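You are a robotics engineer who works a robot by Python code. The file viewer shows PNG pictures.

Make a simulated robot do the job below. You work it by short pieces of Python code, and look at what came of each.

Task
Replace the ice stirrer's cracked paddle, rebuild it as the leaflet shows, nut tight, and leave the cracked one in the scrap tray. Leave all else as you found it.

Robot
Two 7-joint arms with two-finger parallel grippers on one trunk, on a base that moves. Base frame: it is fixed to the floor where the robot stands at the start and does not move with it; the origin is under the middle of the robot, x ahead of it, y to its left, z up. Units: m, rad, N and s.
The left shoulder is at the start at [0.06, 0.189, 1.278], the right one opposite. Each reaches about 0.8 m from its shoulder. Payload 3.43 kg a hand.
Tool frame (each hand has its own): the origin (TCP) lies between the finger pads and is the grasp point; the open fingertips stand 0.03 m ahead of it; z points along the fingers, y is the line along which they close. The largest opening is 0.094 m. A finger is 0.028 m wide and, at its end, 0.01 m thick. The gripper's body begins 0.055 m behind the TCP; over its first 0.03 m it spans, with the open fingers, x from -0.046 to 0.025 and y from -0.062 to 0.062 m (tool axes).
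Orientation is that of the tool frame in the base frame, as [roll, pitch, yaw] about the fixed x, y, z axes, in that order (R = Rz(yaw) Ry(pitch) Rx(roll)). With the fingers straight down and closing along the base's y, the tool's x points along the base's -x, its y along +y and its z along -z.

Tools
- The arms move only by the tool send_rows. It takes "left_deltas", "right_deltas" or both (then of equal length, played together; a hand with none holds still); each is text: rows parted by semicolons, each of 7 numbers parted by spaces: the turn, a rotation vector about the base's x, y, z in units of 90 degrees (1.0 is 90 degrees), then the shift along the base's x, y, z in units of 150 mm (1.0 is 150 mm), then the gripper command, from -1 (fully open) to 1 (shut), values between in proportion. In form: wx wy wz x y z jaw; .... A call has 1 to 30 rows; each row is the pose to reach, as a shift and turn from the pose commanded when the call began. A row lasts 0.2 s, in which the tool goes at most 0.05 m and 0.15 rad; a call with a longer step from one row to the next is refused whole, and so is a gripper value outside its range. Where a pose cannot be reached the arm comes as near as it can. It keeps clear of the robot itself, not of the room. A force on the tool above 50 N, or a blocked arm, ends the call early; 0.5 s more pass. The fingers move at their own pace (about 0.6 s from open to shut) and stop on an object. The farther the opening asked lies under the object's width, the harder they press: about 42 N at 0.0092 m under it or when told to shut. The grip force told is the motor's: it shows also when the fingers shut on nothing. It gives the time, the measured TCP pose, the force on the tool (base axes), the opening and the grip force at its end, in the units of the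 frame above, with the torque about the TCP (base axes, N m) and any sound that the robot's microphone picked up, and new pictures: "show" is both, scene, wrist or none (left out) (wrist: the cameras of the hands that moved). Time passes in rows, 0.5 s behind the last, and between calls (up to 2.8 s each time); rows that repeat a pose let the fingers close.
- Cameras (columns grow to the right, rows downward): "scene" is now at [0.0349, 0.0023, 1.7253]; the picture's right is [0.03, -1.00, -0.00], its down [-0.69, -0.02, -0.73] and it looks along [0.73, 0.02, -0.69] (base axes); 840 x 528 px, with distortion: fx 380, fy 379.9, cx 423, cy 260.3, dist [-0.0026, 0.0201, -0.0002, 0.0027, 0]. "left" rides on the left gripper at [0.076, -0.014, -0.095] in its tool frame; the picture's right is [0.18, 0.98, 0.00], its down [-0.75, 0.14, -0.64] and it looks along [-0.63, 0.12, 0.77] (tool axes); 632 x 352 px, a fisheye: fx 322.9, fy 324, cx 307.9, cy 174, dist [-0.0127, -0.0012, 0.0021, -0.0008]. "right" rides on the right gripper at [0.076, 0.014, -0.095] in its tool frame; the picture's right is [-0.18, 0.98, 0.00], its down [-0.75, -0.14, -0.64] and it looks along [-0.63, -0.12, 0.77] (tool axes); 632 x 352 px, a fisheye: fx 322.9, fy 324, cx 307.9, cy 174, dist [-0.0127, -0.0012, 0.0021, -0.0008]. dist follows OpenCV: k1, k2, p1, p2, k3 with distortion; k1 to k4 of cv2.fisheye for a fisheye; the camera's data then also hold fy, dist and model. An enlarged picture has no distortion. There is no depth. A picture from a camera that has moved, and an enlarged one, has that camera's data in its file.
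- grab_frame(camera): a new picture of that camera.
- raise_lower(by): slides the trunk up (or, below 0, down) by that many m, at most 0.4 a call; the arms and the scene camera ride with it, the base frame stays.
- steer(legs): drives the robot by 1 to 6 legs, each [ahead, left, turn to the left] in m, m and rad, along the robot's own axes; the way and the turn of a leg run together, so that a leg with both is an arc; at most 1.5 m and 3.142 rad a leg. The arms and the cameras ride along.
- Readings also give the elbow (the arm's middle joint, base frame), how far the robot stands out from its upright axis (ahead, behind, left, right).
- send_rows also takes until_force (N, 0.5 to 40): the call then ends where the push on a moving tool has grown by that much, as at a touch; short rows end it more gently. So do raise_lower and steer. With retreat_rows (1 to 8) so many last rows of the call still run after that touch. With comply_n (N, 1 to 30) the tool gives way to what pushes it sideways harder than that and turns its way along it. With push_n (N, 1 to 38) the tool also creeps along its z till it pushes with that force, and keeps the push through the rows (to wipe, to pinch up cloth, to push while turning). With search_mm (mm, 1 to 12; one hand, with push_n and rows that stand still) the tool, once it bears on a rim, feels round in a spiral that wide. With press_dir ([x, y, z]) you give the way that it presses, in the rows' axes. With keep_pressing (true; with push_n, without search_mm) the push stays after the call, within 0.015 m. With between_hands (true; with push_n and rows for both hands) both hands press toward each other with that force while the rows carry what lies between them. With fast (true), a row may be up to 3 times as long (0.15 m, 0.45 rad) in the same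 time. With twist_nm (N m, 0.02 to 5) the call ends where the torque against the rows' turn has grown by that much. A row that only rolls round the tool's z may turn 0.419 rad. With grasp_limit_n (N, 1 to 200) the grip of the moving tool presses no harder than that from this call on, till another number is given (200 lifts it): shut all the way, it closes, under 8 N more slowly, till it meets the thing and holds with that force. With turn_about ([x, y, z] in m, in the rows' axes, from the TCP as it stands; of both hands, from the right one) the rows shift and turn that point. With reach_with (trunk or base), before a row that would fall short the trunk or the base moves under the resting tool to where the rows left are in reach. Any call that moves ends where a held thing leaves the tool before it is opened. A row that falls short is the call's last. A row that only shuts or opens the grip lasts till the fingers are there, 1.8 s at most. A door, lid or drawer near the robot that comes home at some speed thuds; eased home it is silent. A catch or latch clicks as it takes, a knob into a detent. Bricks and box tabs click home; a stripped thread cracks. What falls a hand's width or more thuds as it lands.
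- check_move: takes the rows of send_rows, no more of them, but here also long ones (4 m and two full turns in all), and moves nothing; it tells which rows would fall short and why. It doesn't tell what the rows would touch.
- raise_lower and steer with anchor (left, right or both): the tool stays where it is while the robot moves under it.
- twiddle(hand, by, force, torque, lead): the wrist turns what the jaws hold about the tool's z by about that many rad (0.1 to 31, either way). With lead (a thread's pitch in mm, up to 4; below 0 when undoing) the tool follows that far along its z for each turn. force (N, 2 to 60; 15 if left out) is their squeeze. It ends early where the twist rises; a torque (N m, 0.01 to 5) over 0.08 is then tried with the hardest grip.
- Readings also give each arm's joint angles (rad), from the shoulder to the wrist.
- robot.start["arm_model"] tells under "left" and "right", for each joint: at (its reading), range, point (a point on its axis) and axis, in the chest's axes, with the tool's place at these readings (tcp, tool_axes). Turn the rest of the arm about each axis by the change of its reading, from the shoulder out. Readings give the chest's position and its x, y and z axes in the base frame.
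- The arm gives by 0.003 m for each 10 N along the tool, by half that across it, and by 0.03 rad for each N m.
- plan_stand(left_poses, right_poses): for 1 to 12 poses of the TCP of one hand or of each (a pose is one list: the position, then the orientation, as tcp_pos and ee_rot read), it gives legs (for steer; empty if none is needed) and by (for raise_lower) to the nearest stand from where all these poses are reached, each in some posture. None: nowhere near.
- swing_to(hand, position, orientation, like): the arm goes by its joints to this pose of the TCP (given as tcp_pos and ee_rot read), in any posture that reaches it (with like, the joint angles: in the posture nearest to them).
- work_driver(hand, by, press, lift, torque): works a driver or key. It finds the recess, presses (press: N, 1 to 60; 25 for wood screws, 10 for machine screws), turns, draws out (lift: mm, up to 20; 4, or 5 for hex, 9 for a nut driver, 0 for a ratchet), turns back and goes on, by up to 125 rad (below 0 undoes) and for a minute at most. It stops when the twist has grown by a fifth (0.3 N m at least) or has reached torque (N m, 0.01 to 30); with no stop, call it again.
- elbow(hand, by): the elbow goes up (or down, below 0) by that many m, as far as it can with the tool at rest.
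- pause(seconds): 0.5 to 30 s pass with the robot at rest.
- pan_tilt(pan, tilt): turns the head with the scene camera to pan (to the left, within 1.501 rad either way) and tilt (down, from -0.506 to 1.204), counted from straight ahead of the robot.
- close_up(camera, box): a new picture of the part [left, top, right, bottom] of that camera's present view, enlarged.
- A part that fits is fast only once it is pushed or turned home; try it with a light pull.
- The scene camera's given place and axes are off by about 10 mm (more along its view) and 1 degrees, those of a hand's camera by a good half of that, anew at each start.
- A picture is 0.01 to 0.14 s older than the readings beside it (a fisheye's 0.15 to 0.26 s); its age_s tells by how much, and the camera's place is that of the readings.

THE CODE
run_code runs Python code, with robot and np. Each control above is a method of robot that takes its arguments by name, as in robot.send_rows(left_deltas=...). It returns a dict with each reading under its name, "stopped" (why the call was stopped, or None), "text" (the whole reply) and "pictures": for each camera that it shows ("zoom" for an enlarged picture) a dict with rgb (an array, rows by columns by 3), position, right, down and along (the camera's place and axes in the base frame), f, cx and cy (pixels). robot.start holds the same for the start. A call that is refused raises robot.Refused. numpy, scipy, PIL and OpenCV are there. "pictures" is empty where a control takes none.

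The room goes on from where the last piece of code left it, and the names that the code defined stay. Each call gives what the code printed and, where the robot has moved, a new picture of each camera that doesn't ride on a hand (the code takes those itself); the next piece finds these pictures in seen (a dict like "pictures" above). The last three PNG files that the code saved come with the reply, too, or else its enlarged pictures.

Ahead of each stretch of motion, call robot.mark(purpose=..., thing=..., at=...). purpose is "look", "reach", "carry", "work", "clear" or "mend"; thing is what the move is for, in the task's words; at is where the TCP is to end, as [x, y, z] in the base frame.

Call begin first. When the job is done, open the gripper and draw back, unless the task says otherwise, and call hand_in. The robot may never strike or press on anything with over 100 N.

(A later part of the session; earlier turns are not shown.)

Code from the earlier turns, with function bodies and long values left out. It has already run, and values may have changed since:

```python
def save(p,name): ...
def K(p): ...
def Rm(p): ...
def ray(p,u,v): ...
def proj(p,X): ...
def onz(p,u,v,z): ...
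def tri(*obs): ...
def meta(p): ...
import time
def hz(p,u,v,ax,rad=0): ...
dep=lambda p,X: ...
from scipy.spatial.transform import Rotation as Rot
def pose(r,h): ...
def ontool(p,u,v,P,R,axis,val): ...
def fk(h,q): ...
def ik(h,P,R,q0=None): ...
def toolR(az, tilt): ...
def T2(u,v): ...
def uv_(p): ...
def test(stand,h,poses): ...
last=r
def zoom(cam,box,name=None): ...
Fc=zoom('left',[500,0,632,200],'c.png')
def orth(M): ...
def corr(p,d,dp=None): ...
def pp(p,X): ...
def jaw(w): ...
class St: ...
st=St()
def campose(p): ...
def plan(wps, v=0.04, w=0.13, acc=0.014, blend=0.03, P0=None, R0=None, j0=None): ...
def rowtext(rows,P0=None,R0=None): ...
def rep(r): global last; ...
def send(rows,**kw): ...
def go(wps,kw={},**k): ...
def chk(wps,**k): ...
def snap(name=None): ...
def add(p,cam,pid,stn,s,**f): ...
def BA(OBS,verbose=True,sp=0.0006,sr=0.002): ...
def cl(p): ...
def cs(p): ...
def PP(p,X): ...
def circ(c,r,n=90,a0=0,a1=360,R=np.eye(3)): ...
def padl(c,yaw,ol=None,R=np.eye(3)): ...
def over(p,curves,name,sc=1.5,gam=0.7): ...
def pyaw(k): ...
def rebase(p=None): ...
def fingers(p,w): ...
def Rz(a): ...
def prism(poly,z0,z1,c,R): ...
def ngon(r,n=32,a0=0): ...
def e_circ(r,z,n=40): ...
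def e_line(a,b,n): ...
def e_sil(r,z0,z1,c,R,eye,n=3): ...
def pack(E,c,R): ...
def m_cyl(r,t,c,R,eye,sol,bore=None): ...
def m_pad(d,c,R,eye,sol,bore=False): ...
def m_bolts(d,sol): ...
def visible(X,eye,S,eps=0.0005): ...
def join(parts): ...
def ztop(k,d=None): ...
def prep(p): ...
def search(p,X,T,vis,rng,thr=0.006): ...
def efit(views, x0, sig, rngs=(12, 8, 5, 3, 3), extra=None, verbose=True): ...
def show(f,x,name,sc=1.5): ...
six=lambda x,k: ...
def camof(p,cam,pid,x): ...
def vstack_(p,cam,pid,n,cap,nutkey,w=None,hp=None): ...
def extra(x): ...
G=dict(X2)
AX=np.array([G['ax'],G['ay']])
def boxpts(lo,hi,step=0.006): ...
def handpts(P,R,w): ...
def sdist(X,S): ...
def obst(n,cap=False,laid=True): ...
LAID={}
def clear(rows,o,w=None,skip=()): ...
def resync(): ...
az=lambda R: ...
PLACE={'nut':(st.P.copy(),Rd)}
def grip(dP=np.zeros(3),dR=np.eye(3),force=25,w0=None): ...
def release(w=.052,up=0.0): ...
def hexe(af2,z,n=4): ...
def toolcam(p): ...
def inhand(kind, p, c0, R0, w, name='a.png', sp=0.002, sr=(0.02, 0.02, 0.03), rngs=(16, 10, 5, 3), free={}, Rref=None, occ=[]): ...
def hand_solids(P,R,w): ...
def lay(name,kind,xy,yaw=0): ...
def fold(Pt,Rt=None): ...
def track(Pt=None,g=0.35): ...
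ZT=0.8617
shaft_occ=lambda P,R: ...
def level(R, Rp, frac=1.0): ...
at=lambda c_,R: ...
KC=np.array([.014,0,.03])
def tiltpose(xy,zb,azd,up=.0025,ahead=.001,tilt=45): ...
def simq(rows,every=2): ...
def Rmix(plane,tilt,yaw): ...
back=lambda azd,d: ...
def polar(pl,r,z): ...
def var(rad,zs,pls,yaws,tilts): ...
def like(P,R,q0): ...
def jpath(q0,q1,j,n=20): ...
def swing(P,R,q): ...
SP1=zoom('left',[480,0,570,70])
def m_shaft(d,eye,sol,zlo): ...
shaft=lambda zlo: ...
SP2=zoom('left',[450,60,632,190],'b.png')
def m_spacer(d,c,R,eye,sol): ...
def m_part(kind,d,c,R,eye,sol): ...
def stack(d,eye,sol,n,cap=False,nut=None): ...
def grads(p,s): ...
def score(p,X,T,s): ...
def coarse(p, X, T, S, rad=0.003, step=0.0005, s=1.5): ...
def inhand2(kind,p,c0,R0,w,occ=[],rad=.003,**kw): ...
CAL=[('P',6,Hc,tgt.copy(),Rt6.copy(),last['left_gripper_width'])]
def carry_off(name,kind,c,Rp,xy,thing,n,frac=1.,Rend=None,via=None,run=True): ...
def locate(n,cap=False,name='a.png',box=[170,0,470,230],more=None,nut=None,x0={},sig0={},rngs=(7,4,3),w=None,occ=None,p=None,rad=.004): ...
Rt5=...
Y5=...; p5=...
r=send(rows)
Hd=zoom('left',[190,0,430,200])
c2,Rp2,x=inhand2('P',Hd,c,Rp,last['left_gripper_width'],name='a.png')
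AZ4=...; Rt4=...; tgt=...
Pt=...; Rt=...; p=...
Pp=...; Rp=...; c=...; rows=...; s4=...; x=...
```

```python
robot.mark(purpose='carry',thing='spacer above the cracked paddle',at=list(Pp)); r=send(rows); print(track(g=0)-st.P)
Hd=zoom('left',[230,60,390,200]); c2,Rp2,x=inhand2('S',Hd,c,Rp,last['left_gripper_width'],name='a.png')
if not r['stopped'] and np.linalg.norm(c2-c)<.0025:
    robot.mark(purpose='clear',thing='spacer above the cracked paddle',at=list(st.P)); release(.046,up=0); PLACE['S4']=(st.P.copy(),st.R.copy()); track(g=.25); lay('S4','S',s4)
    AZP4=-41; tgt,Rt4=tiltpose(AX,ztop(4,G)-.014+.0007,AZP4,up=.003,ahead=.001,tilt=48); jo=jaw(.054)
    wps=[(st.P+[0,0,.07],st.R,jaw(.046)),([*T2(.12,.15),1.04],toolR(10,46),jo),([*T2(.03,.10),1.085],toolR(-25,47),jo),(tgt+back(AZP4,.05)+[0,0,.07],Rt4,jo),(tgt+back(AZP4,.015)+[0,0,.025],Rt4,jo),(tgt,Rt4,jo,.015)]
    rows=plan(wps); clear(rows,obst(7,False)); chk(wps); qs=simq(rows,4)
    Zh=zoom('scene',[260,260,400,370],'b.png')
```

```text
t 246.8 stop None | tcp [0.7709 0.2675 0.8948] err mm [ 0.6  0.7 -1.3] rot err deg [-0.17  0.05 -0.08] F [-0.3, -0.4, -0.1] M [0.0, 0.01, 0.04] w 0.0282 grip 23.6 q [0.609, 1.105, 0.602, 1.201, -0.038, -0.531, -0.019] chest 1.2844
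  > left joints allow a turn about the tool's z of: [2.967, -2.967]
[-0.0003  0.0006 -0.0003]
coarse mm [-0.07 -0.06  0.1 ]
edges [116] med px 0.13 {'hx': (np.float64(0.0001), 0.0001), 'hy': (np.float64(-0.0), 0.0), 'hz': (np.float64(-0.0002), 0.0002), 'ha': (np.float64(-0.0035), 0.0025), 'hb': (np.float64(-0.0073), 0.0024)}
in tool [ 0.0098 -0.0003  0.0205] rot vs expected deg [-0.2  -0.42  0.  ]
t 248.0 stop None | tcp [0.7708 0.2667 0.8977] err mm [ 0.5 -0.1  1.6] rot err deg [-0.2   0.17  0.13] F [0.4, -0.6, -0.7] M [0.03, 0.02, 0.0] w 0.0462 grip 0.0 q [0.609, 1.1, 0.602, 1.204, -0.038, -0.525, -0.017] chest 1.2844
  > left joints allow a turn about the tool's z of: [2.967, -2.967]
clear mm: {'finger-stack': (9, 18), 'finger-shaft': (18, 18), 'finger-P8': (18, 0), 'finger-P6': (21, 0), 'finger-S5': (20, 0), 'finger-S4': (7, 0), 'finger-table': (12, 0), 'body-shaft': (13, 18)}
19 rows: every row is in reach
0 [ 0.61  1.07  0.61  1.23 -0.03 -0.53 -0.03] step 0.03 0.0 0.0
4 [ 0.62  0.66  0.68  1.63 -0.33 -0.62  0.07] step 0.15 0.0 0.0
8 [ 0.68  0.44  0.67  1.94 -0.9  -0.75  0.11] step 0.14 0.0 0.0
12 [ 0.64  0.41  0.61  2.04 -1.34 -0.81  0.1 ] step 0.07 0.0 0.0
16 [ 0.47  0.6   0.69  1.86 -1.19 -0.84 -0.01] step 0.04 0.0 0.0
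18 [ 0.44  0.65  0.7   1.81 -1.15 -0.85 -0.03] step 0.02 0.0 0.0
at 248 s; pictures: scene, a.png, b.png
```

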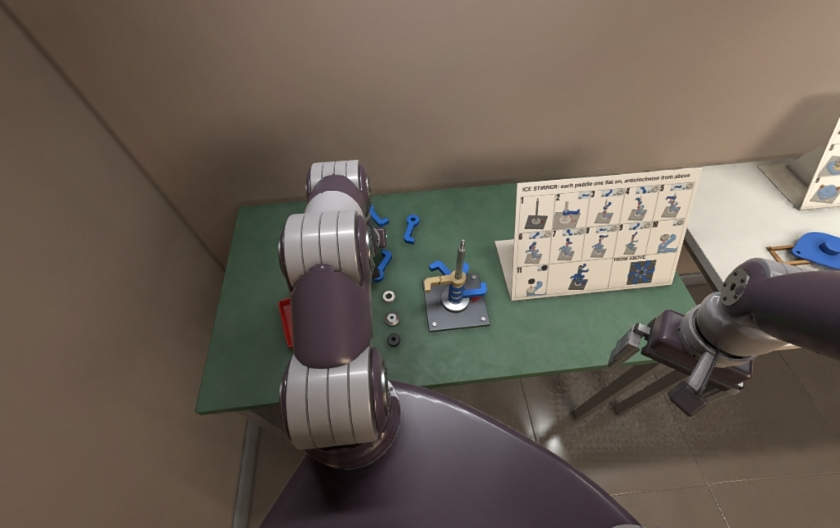

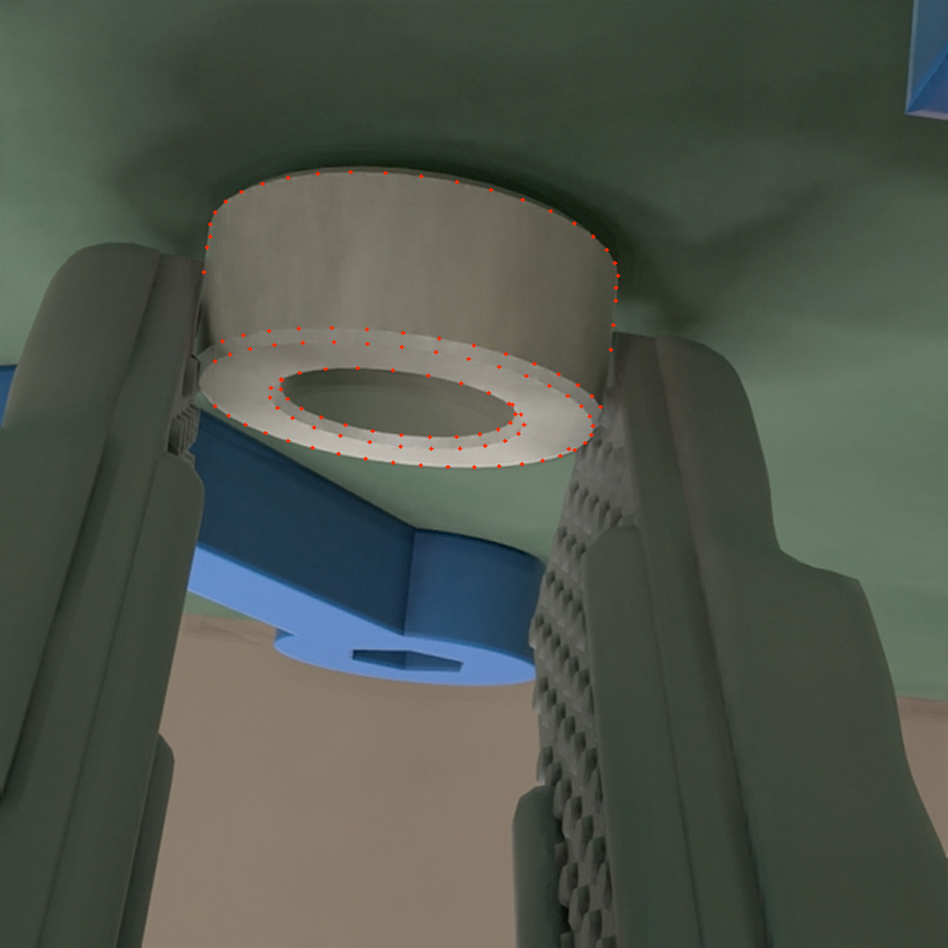

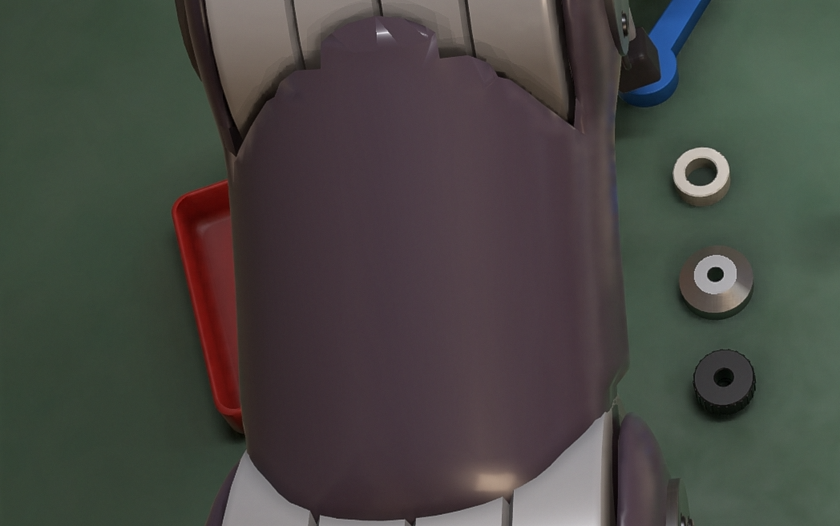

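```python
TR1=Zh
robot.mark(purpose='reach',thing='cracked paddle',at=list(tgt)); send(rows)
Pt,Rt,x,p=locate(7,False,more=shaft(ztop(4,G)),sig0=dict(d4=.015,s4=.02,d3=.005,s3=.01),box=[150,0,470,230],name='b.png'); print((Pt-tgt)*1000)
Sc4=zoom('scene',[410,225,500,330],'c.png')
if np.abs(Pt-tgt).max()<.004:
    dP=(tgt-Pt)*.8; track(Pt,.4); CAL.append(('Popen',4,p,Pt.copy(),Rt.copy(),last['left_gripper_width'],Sc4))
    send([(st.P+dP,st.R,jaw(.046))]+[(st.P+dP,st.R,1)]*4,grasp_limit_n=30)
    Hw=zoom('left',[150,0,470,230]); Hc=zoom('left',[190,0,430,200]); CAL.append(('P',4,Hw,Hc,tgt.copy(),Rt4.copy(),last['left_gripper_width']))
    Rp0=Rt4.T@Rz(pyaw(4)+x['s4'])@Rot.from_rotvec([0,x['d4'],0]).as_matrix(); c0=Rt4.T@(np.r_[AX,ztop(4,G)+.0007]-tgt)
    c,Rp,x=inhand2('P',Hc,c0,Rp0,last['left_gripper_width'],name='a.png',occ=shaft_occ(tgt,Rt4)); print(c0)
```

```text
t 252.3 stop None | tcp [ 0.7073 -0.0155  1.0021] err mm [-1.4 -1.3 -0.4] rot err deg [0.01 0.28 0.15] F [-1.1, -0.6, 0.4] M [-0.01, -0.02, -0.01] w 0.0541 grip 0.0 q [0.442, 0.627, 0.738, 1.792, -1.161, -0.841, -0.016] chest 1.2849
  > left joints allow a turn about the tool's z of: [3.491, -3.142]
edges [247] med px 0.46 {'qx': (np.float64(0.0007), 0.0002), 'qy': (np.float64(-0.0014), 0.0002), 'qz': (np.float64(0.0021), 0.0002), 'qa': (np.float64(-0.0), 0.0011), 'qb': (np.float64(-0.0002), 0.0011), 'qc': (np.float64(0.0), 0.0014), 'd4': (np.float64(0.0518), 0.0021), 's4': (np.float64(-0.0049), 0.0018), 'd3': (np.float64(0.0061), 0.0031), 's3': (np.float64(0.0048), 0.0073)}
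true tcp [ 0.7082 -0.0161  1.0035] minus cmd mm [-0.51 -1.9   1.06] deg [0.07 0.29 0.04]
[-0.5115 -1.8981  1.0613]
t 254.2 stop None | tcp [ 0.7079 -0.0119  1.0015] err mm [-1.   1.6 -0.6] rot err deg [0.05 0.09 0.15] F [0.6, 0.2, -0.1] M [0.02, 0.01, 0.05] w 0.0345 grip 27.3 q [0.445, 0.632, 0.738, 1.785, -1.162, -0.841, -0.017] chest 1.2849
  > left joints allow a turn about the tool's z of: [3.491, -3.142]
coarse mm [ 0.44 -0.29  0.05]
edges [98] med px 0.35 {'hx': (np.float64(0.0001), 0.0001), 'hy': (np.float64(-0.0003), 0.0001), 'hz': (np.float64(0.0), 0.0001), 'ha': (np.float64(-0.0008), 0.0031), 'hb': (np.float64(-0.0041), 0.0013), 'hc': (np.float64(-0.0055), 0.0015)}
in tool [ 0.007  -0.0006  0.022 ] rot vs expected deg [-0.05 -0.24 -0.31]
[0.0065 0.     0.0219]
at 254 s; pictures: scene, b.png, c.png, a.png
```

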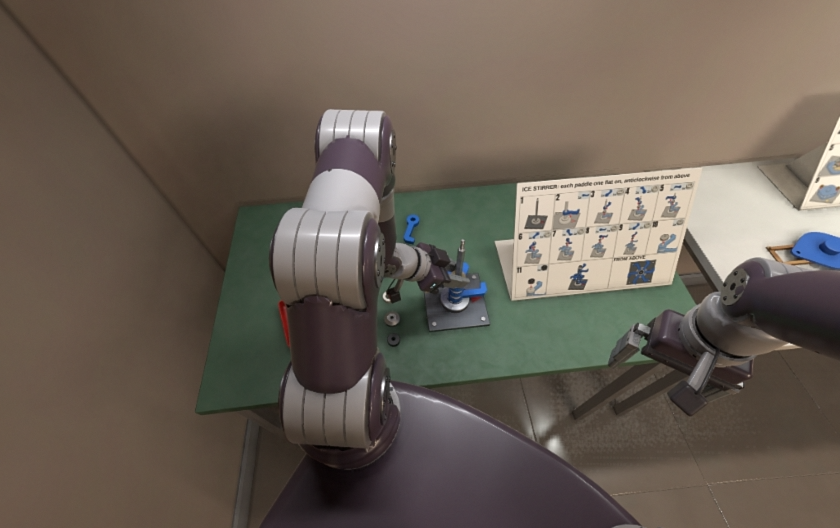

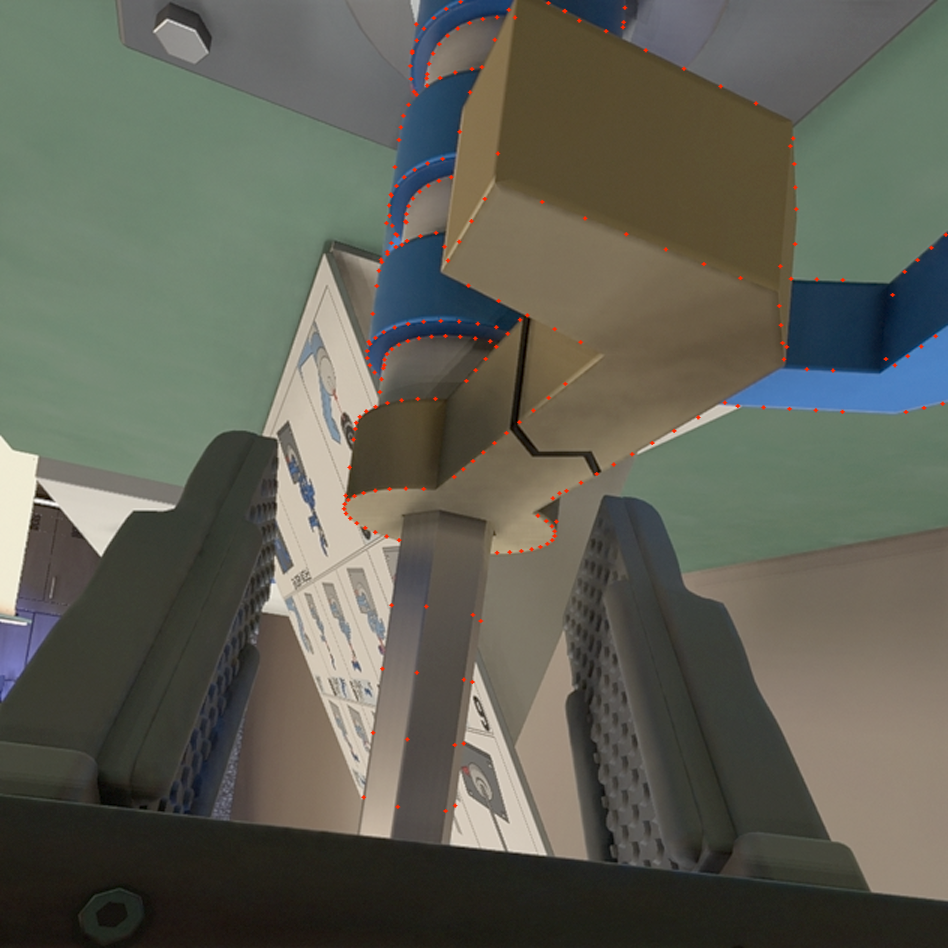

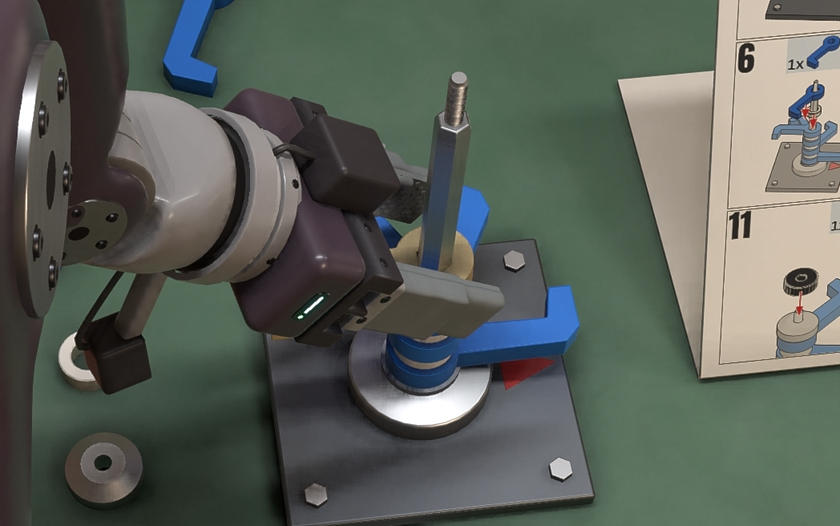

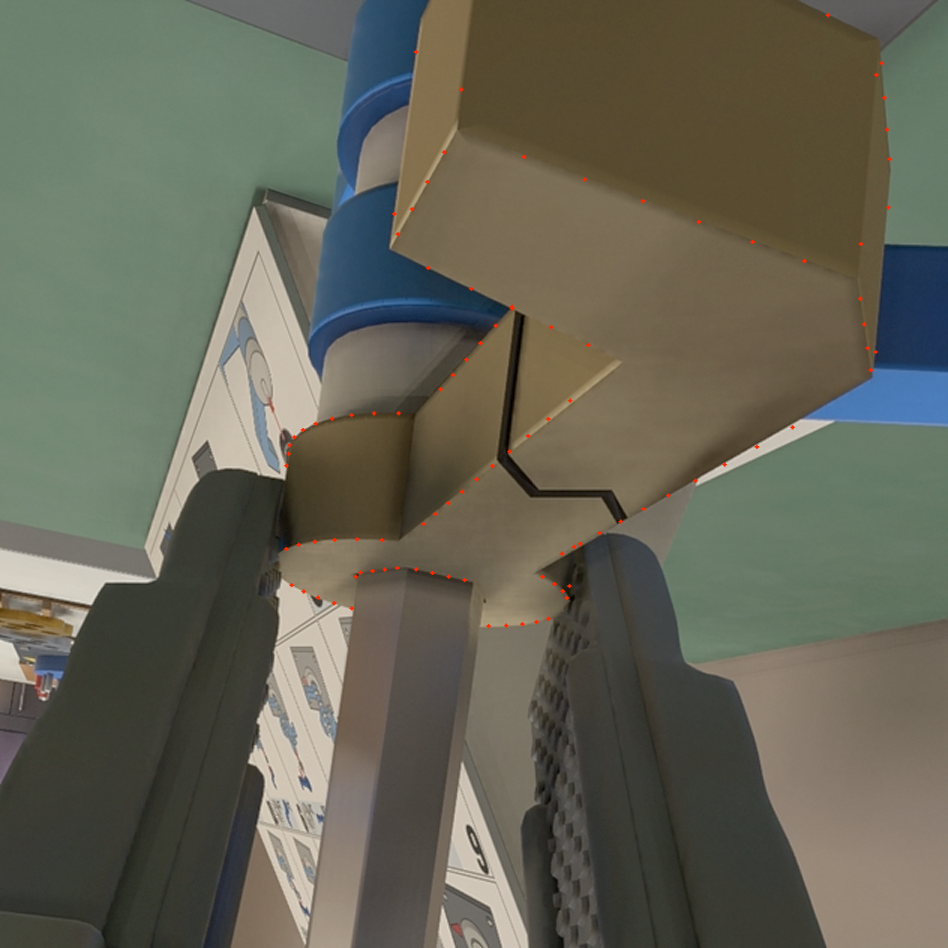

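```python
a1=tri((cs(TR1),174,200),(cl(Fc),484,422)); a2=tri((cs(TR1),221,416),(cl(Fc),499,296)); print(a1,uv_(a1[0]),a2,uv_(a2[0]))
zr=(a1[0][2]+a2[0][2])/2
cor=[onz(cl(Fc),*uv,zr) for uv in[(258,440),(297,523),(484,422),(499,296)]]; print([uv_(a) for a in cor],[np.linalg.norm(cor[i]-cor[(i+1)%4]) for i in range(4)])
tc=np.mean(cor,0)[:2]; tl=(cor[2]+cor[3]-cor[0]-cor[1])[:2]; tl/=np.linalg.norm(tl); print('centre',tc,uv_(tc),'long axis',np.degrees(np.arctan2(tl[1],tl[0])),'rim',zr-ZT)
```

```text
(array([0.4861, 0.348 , 0.8935]), [0.00012081145391839669, 0.0001208114539184738]) [0.0354 0.4351] (array([0.4103, 0.2511, 0.8903]), [0.0013646273360717347, 0.0013646273360716301]) [-0.0832  0.4027]
[array([-0.0476,  0.2181]), array([0.0847, 0.2689]), array([0.0364, 0.437 ]), array([-0.0824,  0.4017])] [np.float64(0.14165775588198357), np.float64(0.17490543133676154), np.float64(0.12386870141631995), np.float64(0.186840799311566)]
centre [0.5179 0.2424] [-0.0022  0.3314] long axis 139.9831923723005 rim 0.030176969945642784
at 254 s; pictures: none, as the robot has not moved
```

```python
tn=np.array([-tl[1],tl[0]]); TL,TW=.091,.067
def wall(a0,a1,b0,b1): return prism([tc+a*tl+b*tn for a,b in[(a0,b0),(a1,b0),(a1,b1),(a0,b1)]],.86,zr+.001,np.zeros(3),np.eye(3))
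WALLS=[wall(-TL,TL,TW-.012,TW),wall(-TL,TL,-TW,-TW+.012),wall(TL-.012,TL,-TW,TW),wall(-TL,-TL+.012,-TW,TW)]
_ob=obst
def obst(n,cap=False,laid=True):
    o=_ob(n,cap,laid); o['tray']=WALLS; return o
Rl=level(st.R,Rp); ch=c-Rp[:,2]*.007; cw=st.P+st.R@ch; cb=c-Rp[:,2]*.014; at=lambda z,R:np.r_[cw[:2],z]-R@ch
Re=Rz(np.radians(8))@Rl; a_=np.radians(az(Re)); Re=Rot.from_rotvec(np.radians(-5)*np.array([np.sin(a_),-np.cos(a_),0])).as_matrix()@Re
print('tilt',np.degrees(np.arccos(-Re[2,2])),'arm dir',Re@Rp[:,0])
hubxy=tc-.034*tl; Pp=np.r_[hubxy,ZT+.003+.0016]-Re@cb
wps=[(at(cw[2]+.012,Rl),Rl,1,0.01),(at(1.095,Rl),Rl,1,0.022),(at(1.155,Rl),Rl,1,0.03),([*T2(-.005,.16),1.15],Rl,1),([*Pp[:2],1.0],Re,1),(Pp+[0,0,.016],Re,1),(Pp+[0,0,.005],Re,1,.006)]
rows=plan(wps); clear(rows+[(Pp,Re,1)],obst(6,False),w=.035); clear([(Pp,Re,1)],obst(6,False),w=.054); chk(wps); qs=simq(rows,4)
Xp=m_part('P',G,Pp+Re@c,Re@Rp,np.array([0,0,2.]),False)[0]; print('paddle to walls',sdist(Xp,WALLS),'low',Xp[:,2].min()-ZT)
```

```text
tilt 40.32761027123537 arm dir [-0.6928  0.7161  0.0851]
clear mm: {'finger-stack': (11, 0), 'finger-shaft': (8, 1), 'finger-tray': (16, 24), 'finger-table': (8, 24), 'body-shaft': (10, 2), 'cam-tray': (17, 24)}
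clear mm: {'finger-tray': (8, 0), 'finger-table': (8, 0), 'cam-tray': (17, 0)}
24 rows: every row is in reach
0 [ 0.42  0.6   0.73  1.81 -1.15 -0.81 -0.  ] step 0.03 0.0 0.0
4 [ 0.41  0.39  0.6   1.99 -1.29 -0.74  0.2 ] step 0.07 0.0 0.0
8 [ 0.43  0.2   0.37  2.15 -1.6  -0.71  0.59] step 0.11 0.0 0.0
12 [ 0.94  0.3   0.39  2.13 -1.95 -0.86  0.41] step 0.12 0.0 0.0
16 [ 1.23  0.65  0.47  1.85 -2.   -0.78  0.21] step 0.1 0.0 0.0
20 [ 1.29  0.98  0.51  1.58 -1.95 -0.73  0.09] step 0.06 0.0 0.0
23 [ 1.29  1.05  0.51  1.52 -1.94 -0.72  0.07] step 0.02 0.0 0.0
paddle to walls 0.025934144721418417 low 0.0030454281864288335
at 254 s; pictures: scene
```

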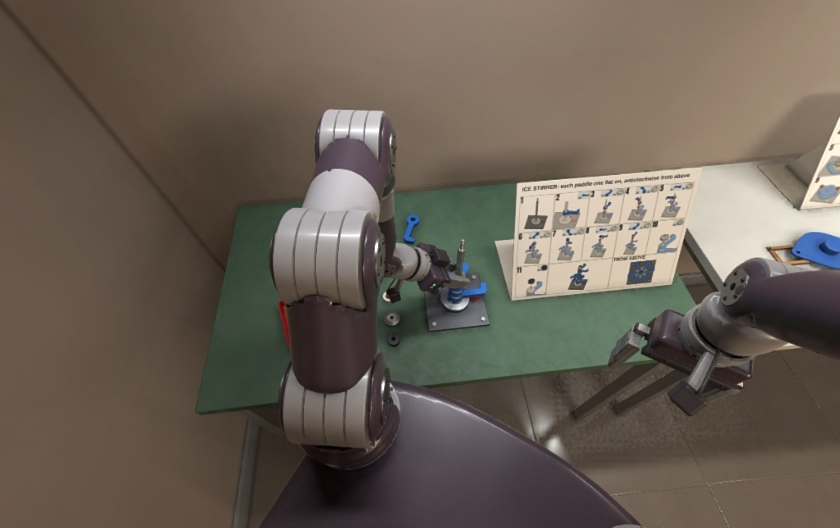

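```python
robot.mark(purpose='carry',thing='cracked paddle',at=list(Pp)); r=send(rows); print(track(g=0)-st.P)
snap('a.png'); Zh=zoom('scene',[425,225,500,325],'b.png'); Zt=zoom('scene',[255,255,400,370],'c.png')
```

```text
t 259.4 stop None | tcp [0.5383 0.2254 0.9045] err mm [ 0.6  0.4 -2. ] rot err deg [-0.08  0.04 -0.06] F [-0.6, -0.3, -0.2] M [-0.01, -0.03, 0.02] w 0.0345 grip 27.4 q [1.295, 1.059, 0.503, 1.515, -1.946, -0.728, 0.077] chest 1.2845
  > left joints allow a turn about the tool's z of: [3.316, -2.967]
[ 0.      0.0004 -0.0016]
cam-implied tcp [0.5372 0.2253 0.9053] vs cmd mm [-0.5  0.4 -1.3] [-0.12 -0.04  0.04]
at 259 s; pictures: scene, a.png, b.png, c.png
```

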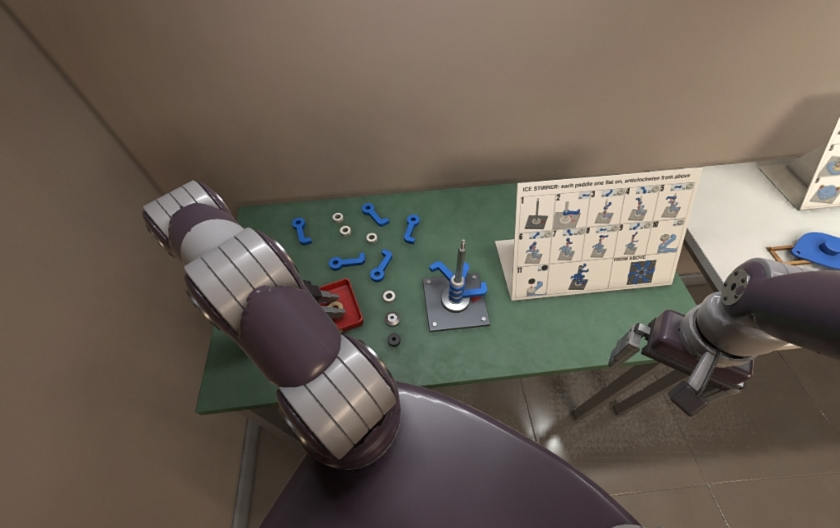

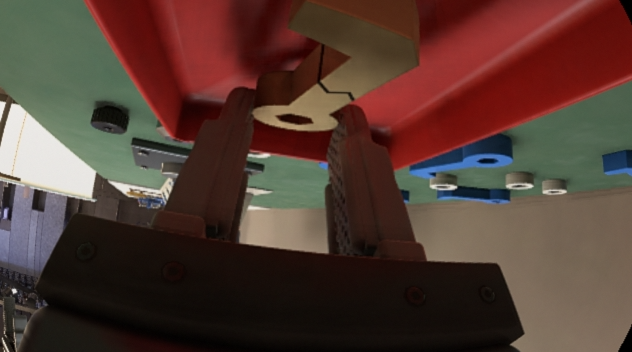

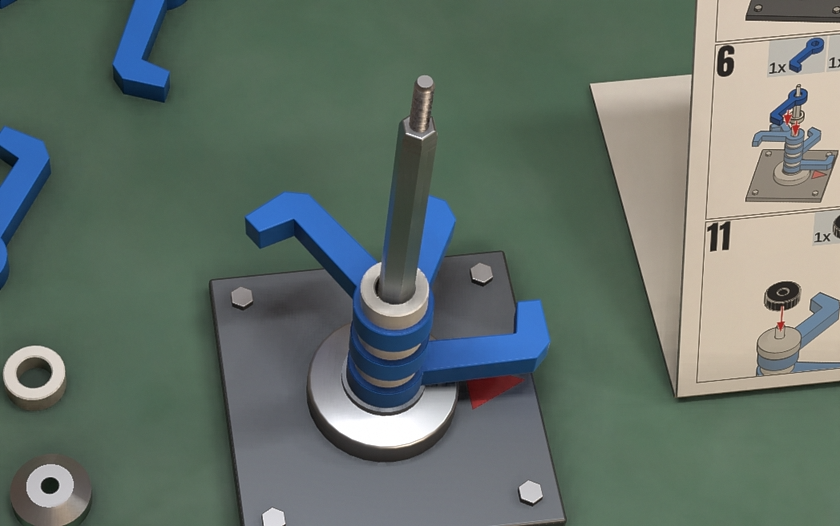

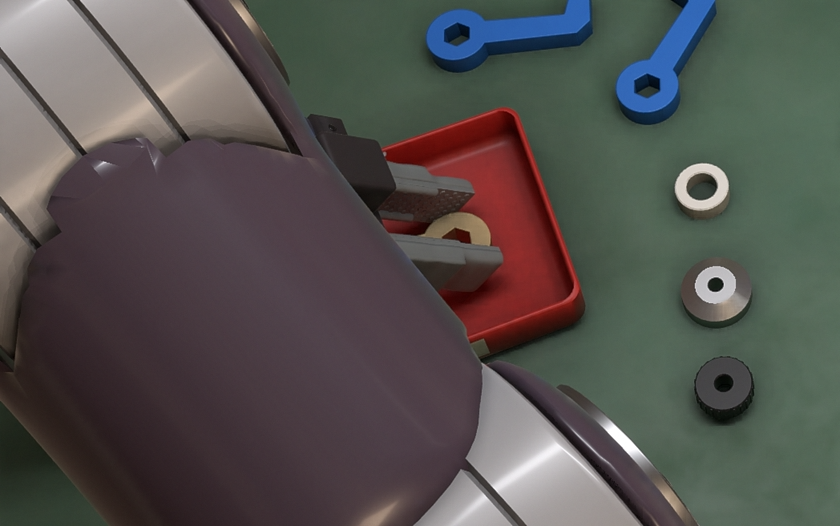

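```python
ZA=zoom('scene',[280,195,430,290],'c.png'); ZB=zoom('scene',[320,240,420,360]); Sst=Zh
def ontable(views,kind,xy,yaw=0,name=None,zt=None,rngs=(12,8,4,3),spose=(.0008,.001)):
    zt=zt or ZT+dict(P=.014,S=.012,N=.0155,C=.009)[kind]; x={**G,'px':xy[0],'py':xy[1],'pz':zt,'pyaw':yaw}; sig=dict(px=.005,py=.005,pz=.0005); V_=[]
    if kind=='P': sig['pyaw']=.1
    for i,(p,cam) in enumerate(views):
        def f(x,sol,p=p,cam=cam,i=i):
            q=camof(p,cam,f'v{i}',x); X,T,S=m_part(kind,x,np.array([x['px'],x['py'],x['pz']]),Rz(x['pyaw']),q['position'],sol); return q,X,T,S
        for a in 'xyzabc': x[f'v{i}{a}']=0.; sig[f'v{i}{a}']=spose[a in 'abc']
        V_.append(f)
    sh=coarse(*V_[0](x,True),rad=.006,step=.001); o=V_[0](x,False)[0]['position']; X=np.array([x['px'],x['py'],zt])+sh; X=o+(X-o)*(zt-o[2])/(X[2]-o[2]); x['px'],x['py']=X[:2]
    x=efit(V_,x,sig,rngs=rngs,verbose=False)
    if name:
        for f,nm in zip(V_,name): show(f,x,nm)
    return np.array([x['px'],x['py']]),x['pyaw']
q=cs(ZA); cols=np.argwhere((ZA['rgb'][...,2].astype(int)-ZA['rgb'][...,0]>80))
MEAS={}
for k in('P8','P7','P6','P5','S4','S5','S6'):
    L=LAID[k]; xy,yw=ontable([(ZA,'S')],L['kind'],L['xy'],L['yaw']); MEAS[k]=(xy,yw); print(k,xy,'vs plan mm',np.round((xy-L['xy'])*1000,1),round(np.degrees(yw-L['yaw']),1))
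xy,yw=ontable([(ZA,'S')],'P',[.716,.490],np.radians(-129),name=['a.png']); print('spare',xy,np.degrees(yw))
xy2,yw2=ontable([(SP1,'L'),(SP2,'L')],'P',xy,yw,name=['b.png'],rngs=(20,12,8,4,3)); print('spare',xy2,np.degrees(yw2))
```

```text
P8 [0.6832 0.1917] vs plan mm [-1.2  1.6] -2.1
P7 [0.6574 0.3093] vs plan mm [-1.3  1.2] -0.0
P6 [0.864  0.3465] vs plan mm [0.2 4. ] 0.0
P5 [0.8925 0.2056] vs plan mm [-0.9  3.2] 0.3
S4 [0.7785 0.2746] vs plan mm [2.3 3.6] 0.0
S5 [0.7625 0.3554] vs plan mm [0.5 5.2] 0.0
S6 [0.7921 0.4048] vs plan mm [-1.9  2.1] 0.0
spare [0.7162 0.4898] -130.89999130940592
spare [0.7161 0.4858] -130.7709276057669
at 259 s; pictures: c.png, a.png, b.png
```

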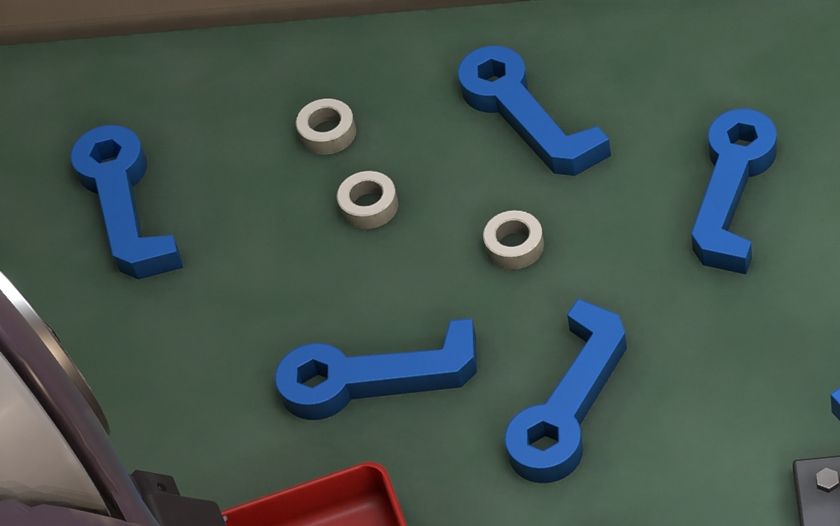

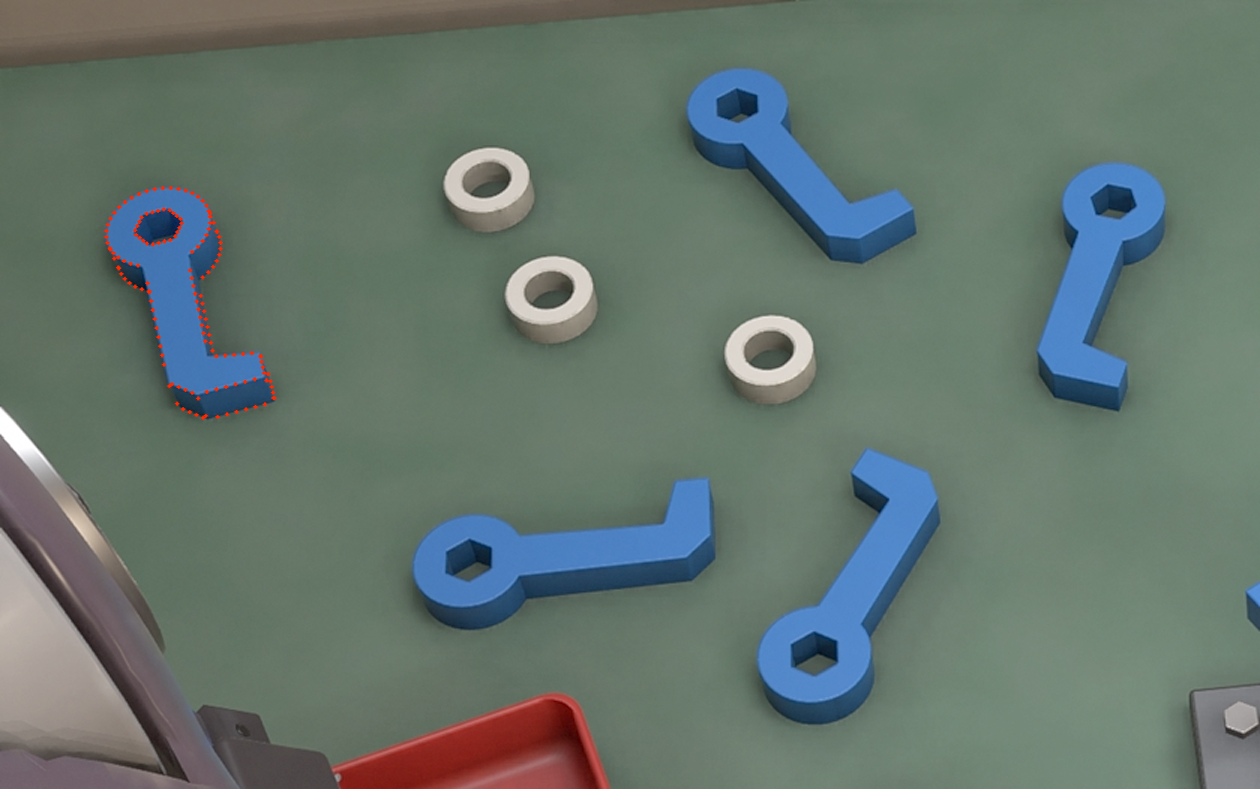

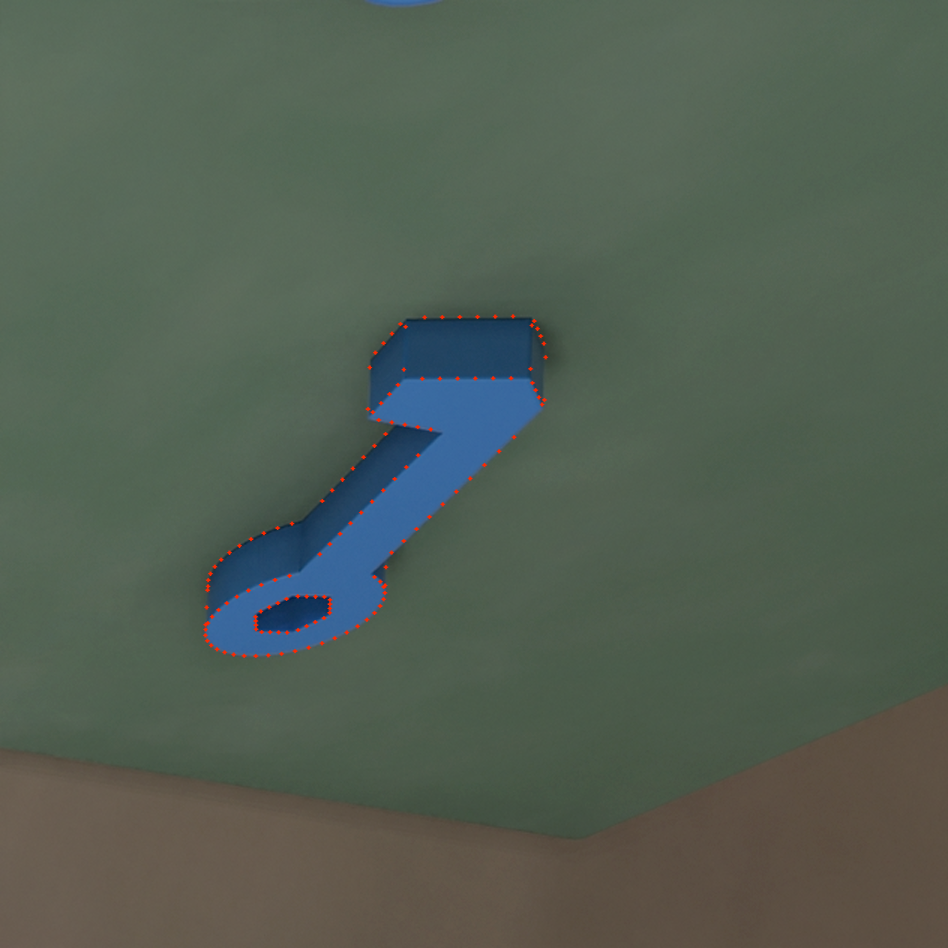

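```python
def touch(d,force=2.5,step=.002):
    P0=st.P.copy(); R0=st.R.copy(); n=int(np.ceil(d/step)); z0=track(g=0)[2]
    r=send([(P0+[0,0,-d*k/n],R0,st.j) for k in range(1,n+1)],until_force=force)
    if r['stopped']: st.P=np.r_[P0[:2],track(g=0)[2]]; st.R=R0
    return r
r=touch(.007,2); print(st.P,Pp)
robot.mark(purpose='clear',thing='cracked paddle',at=list(st.P)); release(.047,up=0); track(g=.25); snap('a.png')
spxy=np.array([.7161,.4862]); spyaw=np.radians(-130.8); lay('P4','P',spxy,spyaw)
AZS=58; tgt,Rs=tiltpose(spxy,ZT,AZS,up=.004,ahead=.001,tilt=45.5); jo=jaw(.056)
wps=[(st.P+[0,0,.075],st.R,jaw(.047)),([.60,.33,1.0],toolR(15,43),jo),(tgt+back(AZS,.035)+[0,0,.07],toolR(52,45.5),jo),(tgt+back(AZS,.005)+[0,0,.028],Rs,jo),(tgt+[0,0,.002],Rs,jo,.012)]
rows=plan(wps); clear(rows,obst(6,False)); chk(wps); qs=simq(rows,4)
```

```text
t 260.7 stop stopped in row 4 (left hand): the force on the tool changed by as much as was asked; the commanded pose now lies on the row's line, as far along as the tool got | tcp [0.539  0.2238 0.9003] err mm [0. 0. 0.] rot err deg [0. 0. 0.] F [1.5, 0.2, 0.1] M [-0.02, 0.02, 0.02] w 0.0345 grip 27.7 q [1.293, 1.072, 0.506, 1.506, -1.939, -0.724, 0.07] chest 1.2845
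  > left joints allow a turn about the tool's z of: [3.316, -2.967]
  > stopped in row 4 (left hand): the force on the tool changed by as much as was asked; the commanded pose now lies on the row's line, as far along as the tool got
[0.5377 0.225  0.8999] [0.5377 0.225  0.9015]
t 261.8 stop None | tcp [0.5397 0.2264 0.9009] err mm [2.  1.4 1. ] rot err deg [-0.33  0.06 -0.13] F [0.2, -0.1, 0.3] M [0.0, -0.03, 0.04] w 0.0474 grip 0.0 q [1.295, 1.075, 0.501, 1.504, -1.946, -0.726, 0.077] chest 1.2845
  > left joints allow a turn about the tool's z of: [3.316, -2.967]
cam-implied tcp [0.5369 0.2255 0.9004] vs cmd mm [-0.9  0.3  0.3] [-0.28  0.09 -0.09]
clear mm: {'finger-tray': (12, 0), 'finger-P4': (10, 19), 'finger-table': (6, 19), 'cam-P7': (24, 19)}
20 rows: every row is in reach
0 [ 1.29  1.04  0.5   1.53 -1.94 -0.72  0.08] step 0.03 0.0 0.0
4 [ 1.29  0.82  0.49  1.68 -1.79 -0.74  0.19] step 0.12 0.0 0.0
8 [ 1.21  0.76  0.55  1.64 -1.25 -0.67  0.26] step 0.14 0.0 0.0
12 [ 1.02  0.92  0.53  1.33 -0.57 -0.46  0.27] step 0.19 0.0 0.0
16 [ 0.91  1.32  0.32  0.93  0.25 -0.22 -0.19] step 0.14 0.0 0.0
19 [ 0.91  1.47  0.23  0.83  0.34 -0.19 -0.27] step 0.03 0.0 0.0
at 262 s; pictures: scene, a.png
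```

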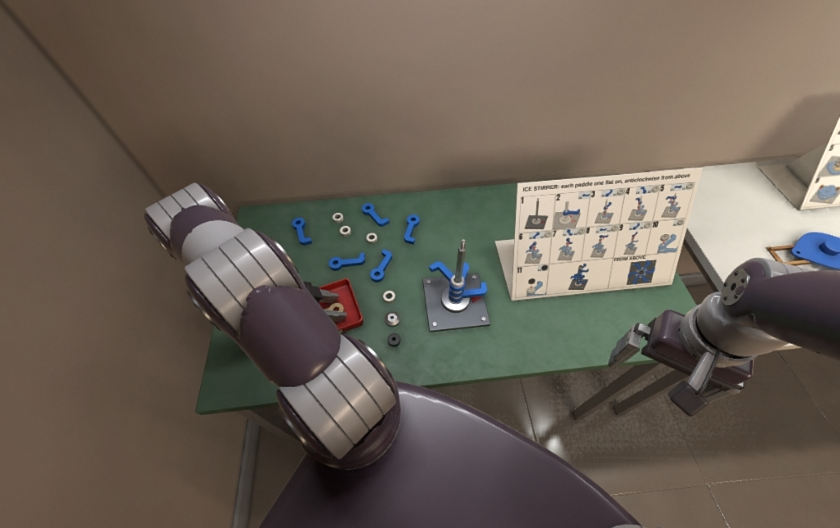

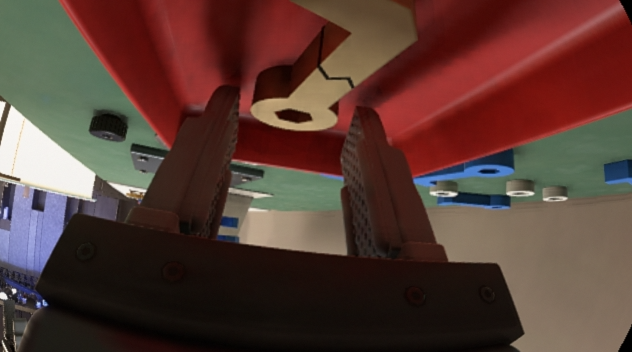

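```python
def seepart(kind,xy,yaw,box=None,name='a.png'):
    # pose of a part lying on the table, in the tool frame
    t=dict(P=.014,S=.012,N=.0155,C=.009)[kind]; box=box or ([190,0,430,200] if kind=='P' else [220,50,400,200]); p=zoom('left',box)
    P,R=campose(p); P=(P+pose(last,'left')[0]+st.P)/3
    c,Rp,x=inhand2(kind,p,R.T@(np.r_[xy,ZT+t]-P),R.T@Rz(yaw),last['left_gripper_width'],name=name,rad=.005,sr=(.004,.004,.03))
    return c,Rp,p
def aim_tilt(kind,c,Rp,up,ahead):
    # shift (base axes) that brings the fingertip corner to its place on the part
    t=dict(P=.014,S=.012)[kind]; a=np.radians(az(st.R)); d=st.R@(c-Rp[:,2]*t-KC)+[ahead*np.cos(a),ahead*np.sin(a),up]; print('shift mm',np.round(d*1000,2)); return d
robot.mark(purpose='reach',thing='spare paddle',at=list(tgt)); send(rows); print(track(g=.3)-st.P)
c,Rp,p=seepart('P',spxy,spyaw); d=aim_tilt('P',c,Rp,.002,.001); Zt=zoom('scene',[255,255,400,370],'b.png')
```

```text
t 266.2 stop None | tcp [0.711  0.4773 0.8993] err mm [0.5 0.1 0.6] rot err deg [-0.08 -0.12 -0.01] F [-0.9, 0.5, -0.1] M [-0.01, 0.0, -0.01] w 0.0564 grip 0.1 q [0.911, 1.443, 0.297, 0.785, 0.337, -0.187, -0.269] chest 1.2852
  > left joints allow a turn about the tool's z of: [2.793, -5.585]
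[-0.0003 -0.0001  0.0001]
coarse mm [ 0.96 -2.46  1.24]
edges [122] med px 0.29 {'hx': (np.float64(0.0001), 0.0001), 'hy': (np.float64(-0.0001), 0.0001), 'hz': (np.float64(-0.0002), 0.0001), 'ha': (np.float64(0.0004), 0.0025), 'hb': (np.float64(-0.0011), 0.0012), 'hc': (np.float64(-0.0011), 0.0012)}
in tool [ 0.0099 -0.0028  0.025 ] rot vs expected deg [ 0.02 -0.06 -0.07]
shift mm [ 2.55 -1.27 -5.58]
at 266 s; pictures: scene, a.png, b.png
```

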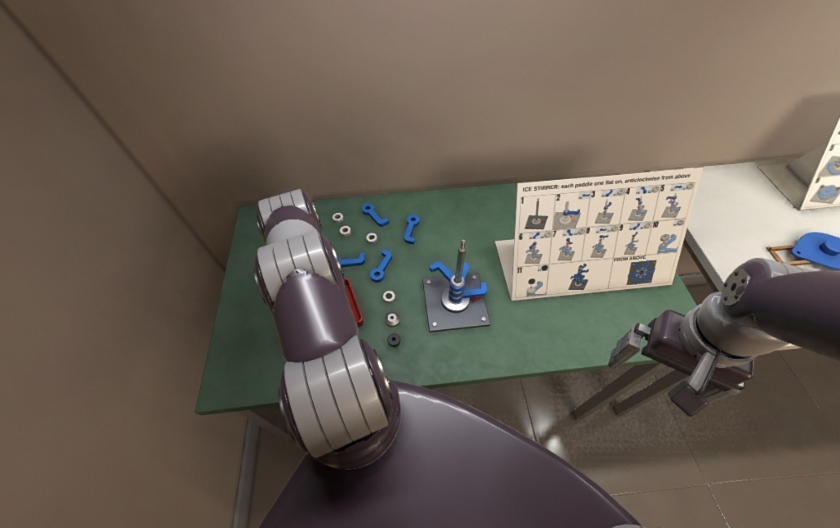

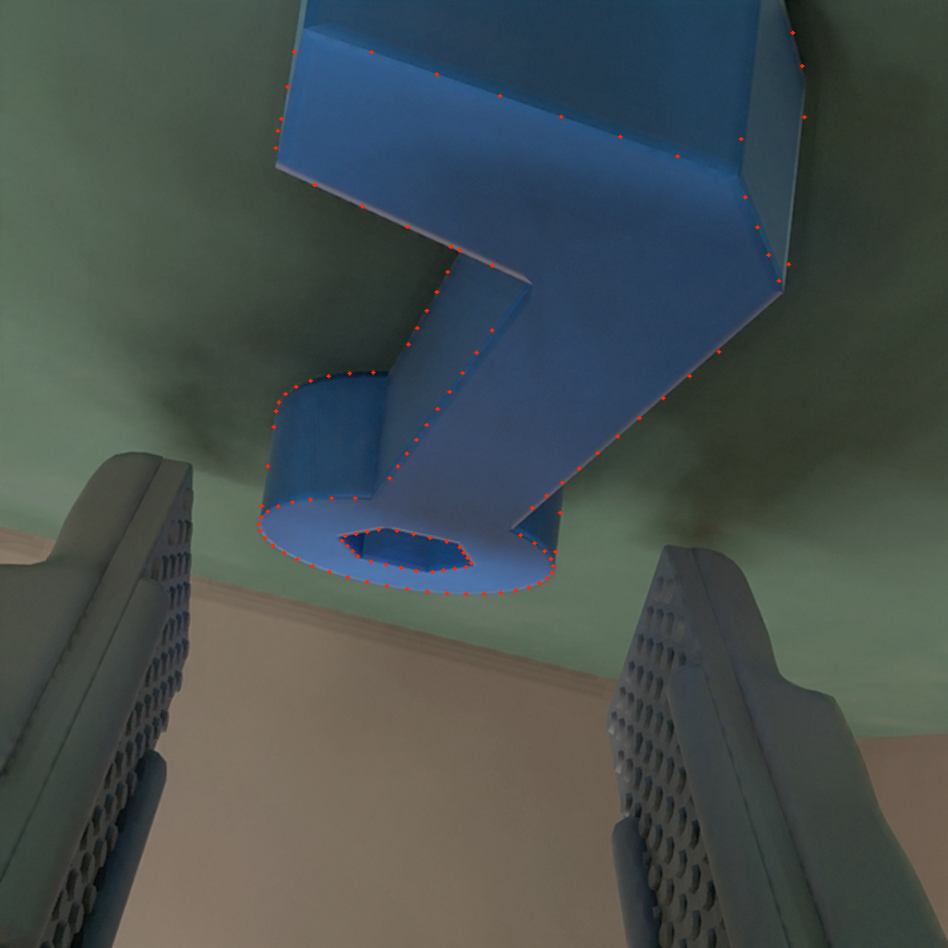

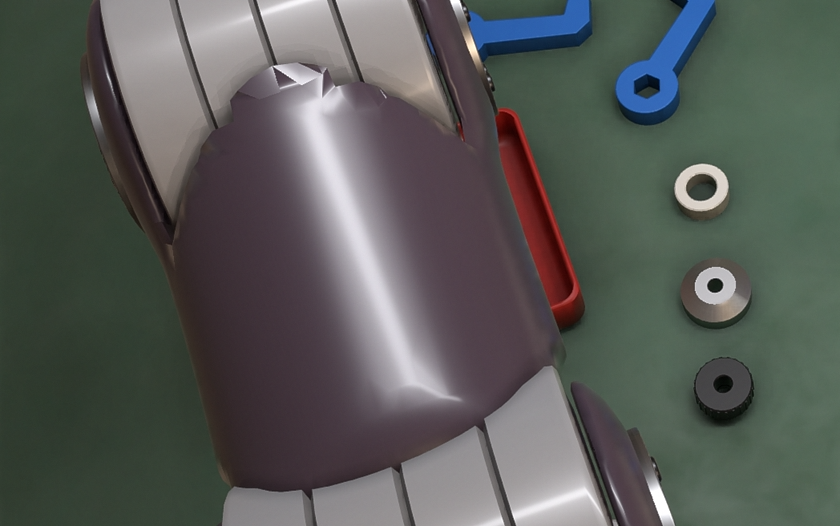

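```python
d[2]+=.0003
send([(st.P+d*.7,st.R,jaw(.053)),(st.P+d,st.R,jaw(.046))]+[(st.P+d,st.R,1)]*4,grasp_limit_n=200)
def vside(p,pid,n,w,zlo):
    hs=hand_solids(*campose(p),w+.0)
    def f(x,sol):
        y=dict(x); y.update({k[len(pid):]:v for k,v in x.items() if k.startswith(pid) and k[len(pid)] in 'ds'}); q=camof(p,'L',pid,x)
        X,T,S=join(list(stack(y,np.array(p['position']),sol,n))+[m_shaft(y,q['position'],sol,zlo)]); return q,X,T,S+hs
    return f
X0=dict(G); sig={k:.0003 for k in 'hr ht sr aw ra rb tb rc td re sh'.split()}; VV=[]
for i,e in enumerate([e for e in CAL if e[0] in('Sopen','Popen')]):
    kind,k,p,Pt_,Rt_,w=e[:6]; pid=f'k{i}'; n=2*k-(kind=='Popen'); dp=Pt_-campose(p)[0]
    for a,v in zip('xyzabc',[*dp,0,0,0]): X0[pid+a]=v; sig[pid+a]=.001 if a in 'xyz' else .0015
    for kk in range(1,6):
        X0[f'{pid}d{kk}']=.052 if kk==k else 0.; X0[f'{pid}s{kk}']=0.
        if k-2<=kk<=k: sig[f'{pid}d{kk}']=.006; sig[f'{pid}s{kk}']=.01
    VV.append(vside(p,pid,n,w,ztop(k,G)+.013))
t0=time.time(); X3=efit(VV,X0,sig,rngs=(7,4,3),verbose=False); print(time.time()-t0)
print({k:(round(G[k],5),round(X3[k],5)) for k in 'hr ht sr aw ra rb tb rc td re sh'.split()}); print([np.round((six(X3,f'k{i}')-six(X0,f'k{i}'))*1000,2) for i in range(len(VV))])
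show(VV[2],X3,'b.png')
```

```text
t 268.0 stop None | tcp [0.7141 0.4761 0.8944] err mm [1.2 0.2 0.9] rot err deg [-0.04  0.05  0.04] F [0.4, 0.2, 2.1] M [0.06, -0.02, -0.04] w 0.0343 grip 42.0 q [0.902, 1.477, 0.265, 0.777, 0.38, -0.18, -0.307] chest 1.2853
  > left joints allow a turn about the tool's z of: [2.793, -5.585]
17.556546926498413
{'hr': (np.float64(0.01793), np.float64(0.01791)), 'ht': (np.float64(0.01399), np.float64(0.01392)), 'sr': (np.float64(0.01484), np.float64(0.01509)), 'aw': (np.float64(0.00741), np.float64(0.00747)), 'ra': (np.float64(0.06364), np.float64(0.06346)), 'rb': (np.float64(0.06755), np.float64(0.06736)), 'tb': (np.float64(0.02404), np.float64(0.02395)), 'rc': (np.float64(0.07844), np.float64(0.07843)), 'td': (np.float64(0.00098), np.float64(0.00089)), 're': (np.float64(0.07001), np.float64(0.07)), 'sh': (0.0069, np.float64(0.00699))}
[array([ 0.1 , -0.09, -0.03,  1.8 ,  0.98,  0.14]), array([ 0.07, -0.01,  0.02,  1.21,  0.4 , -0.06]), array([ 0.07, -0.07,  0.06,  1.41,  0.91,  0.38]), array([-0.01, -0.01,  0.04, -0.26,  0.31,  0.05])]
at 268 s; pictures: scene, b.png
```

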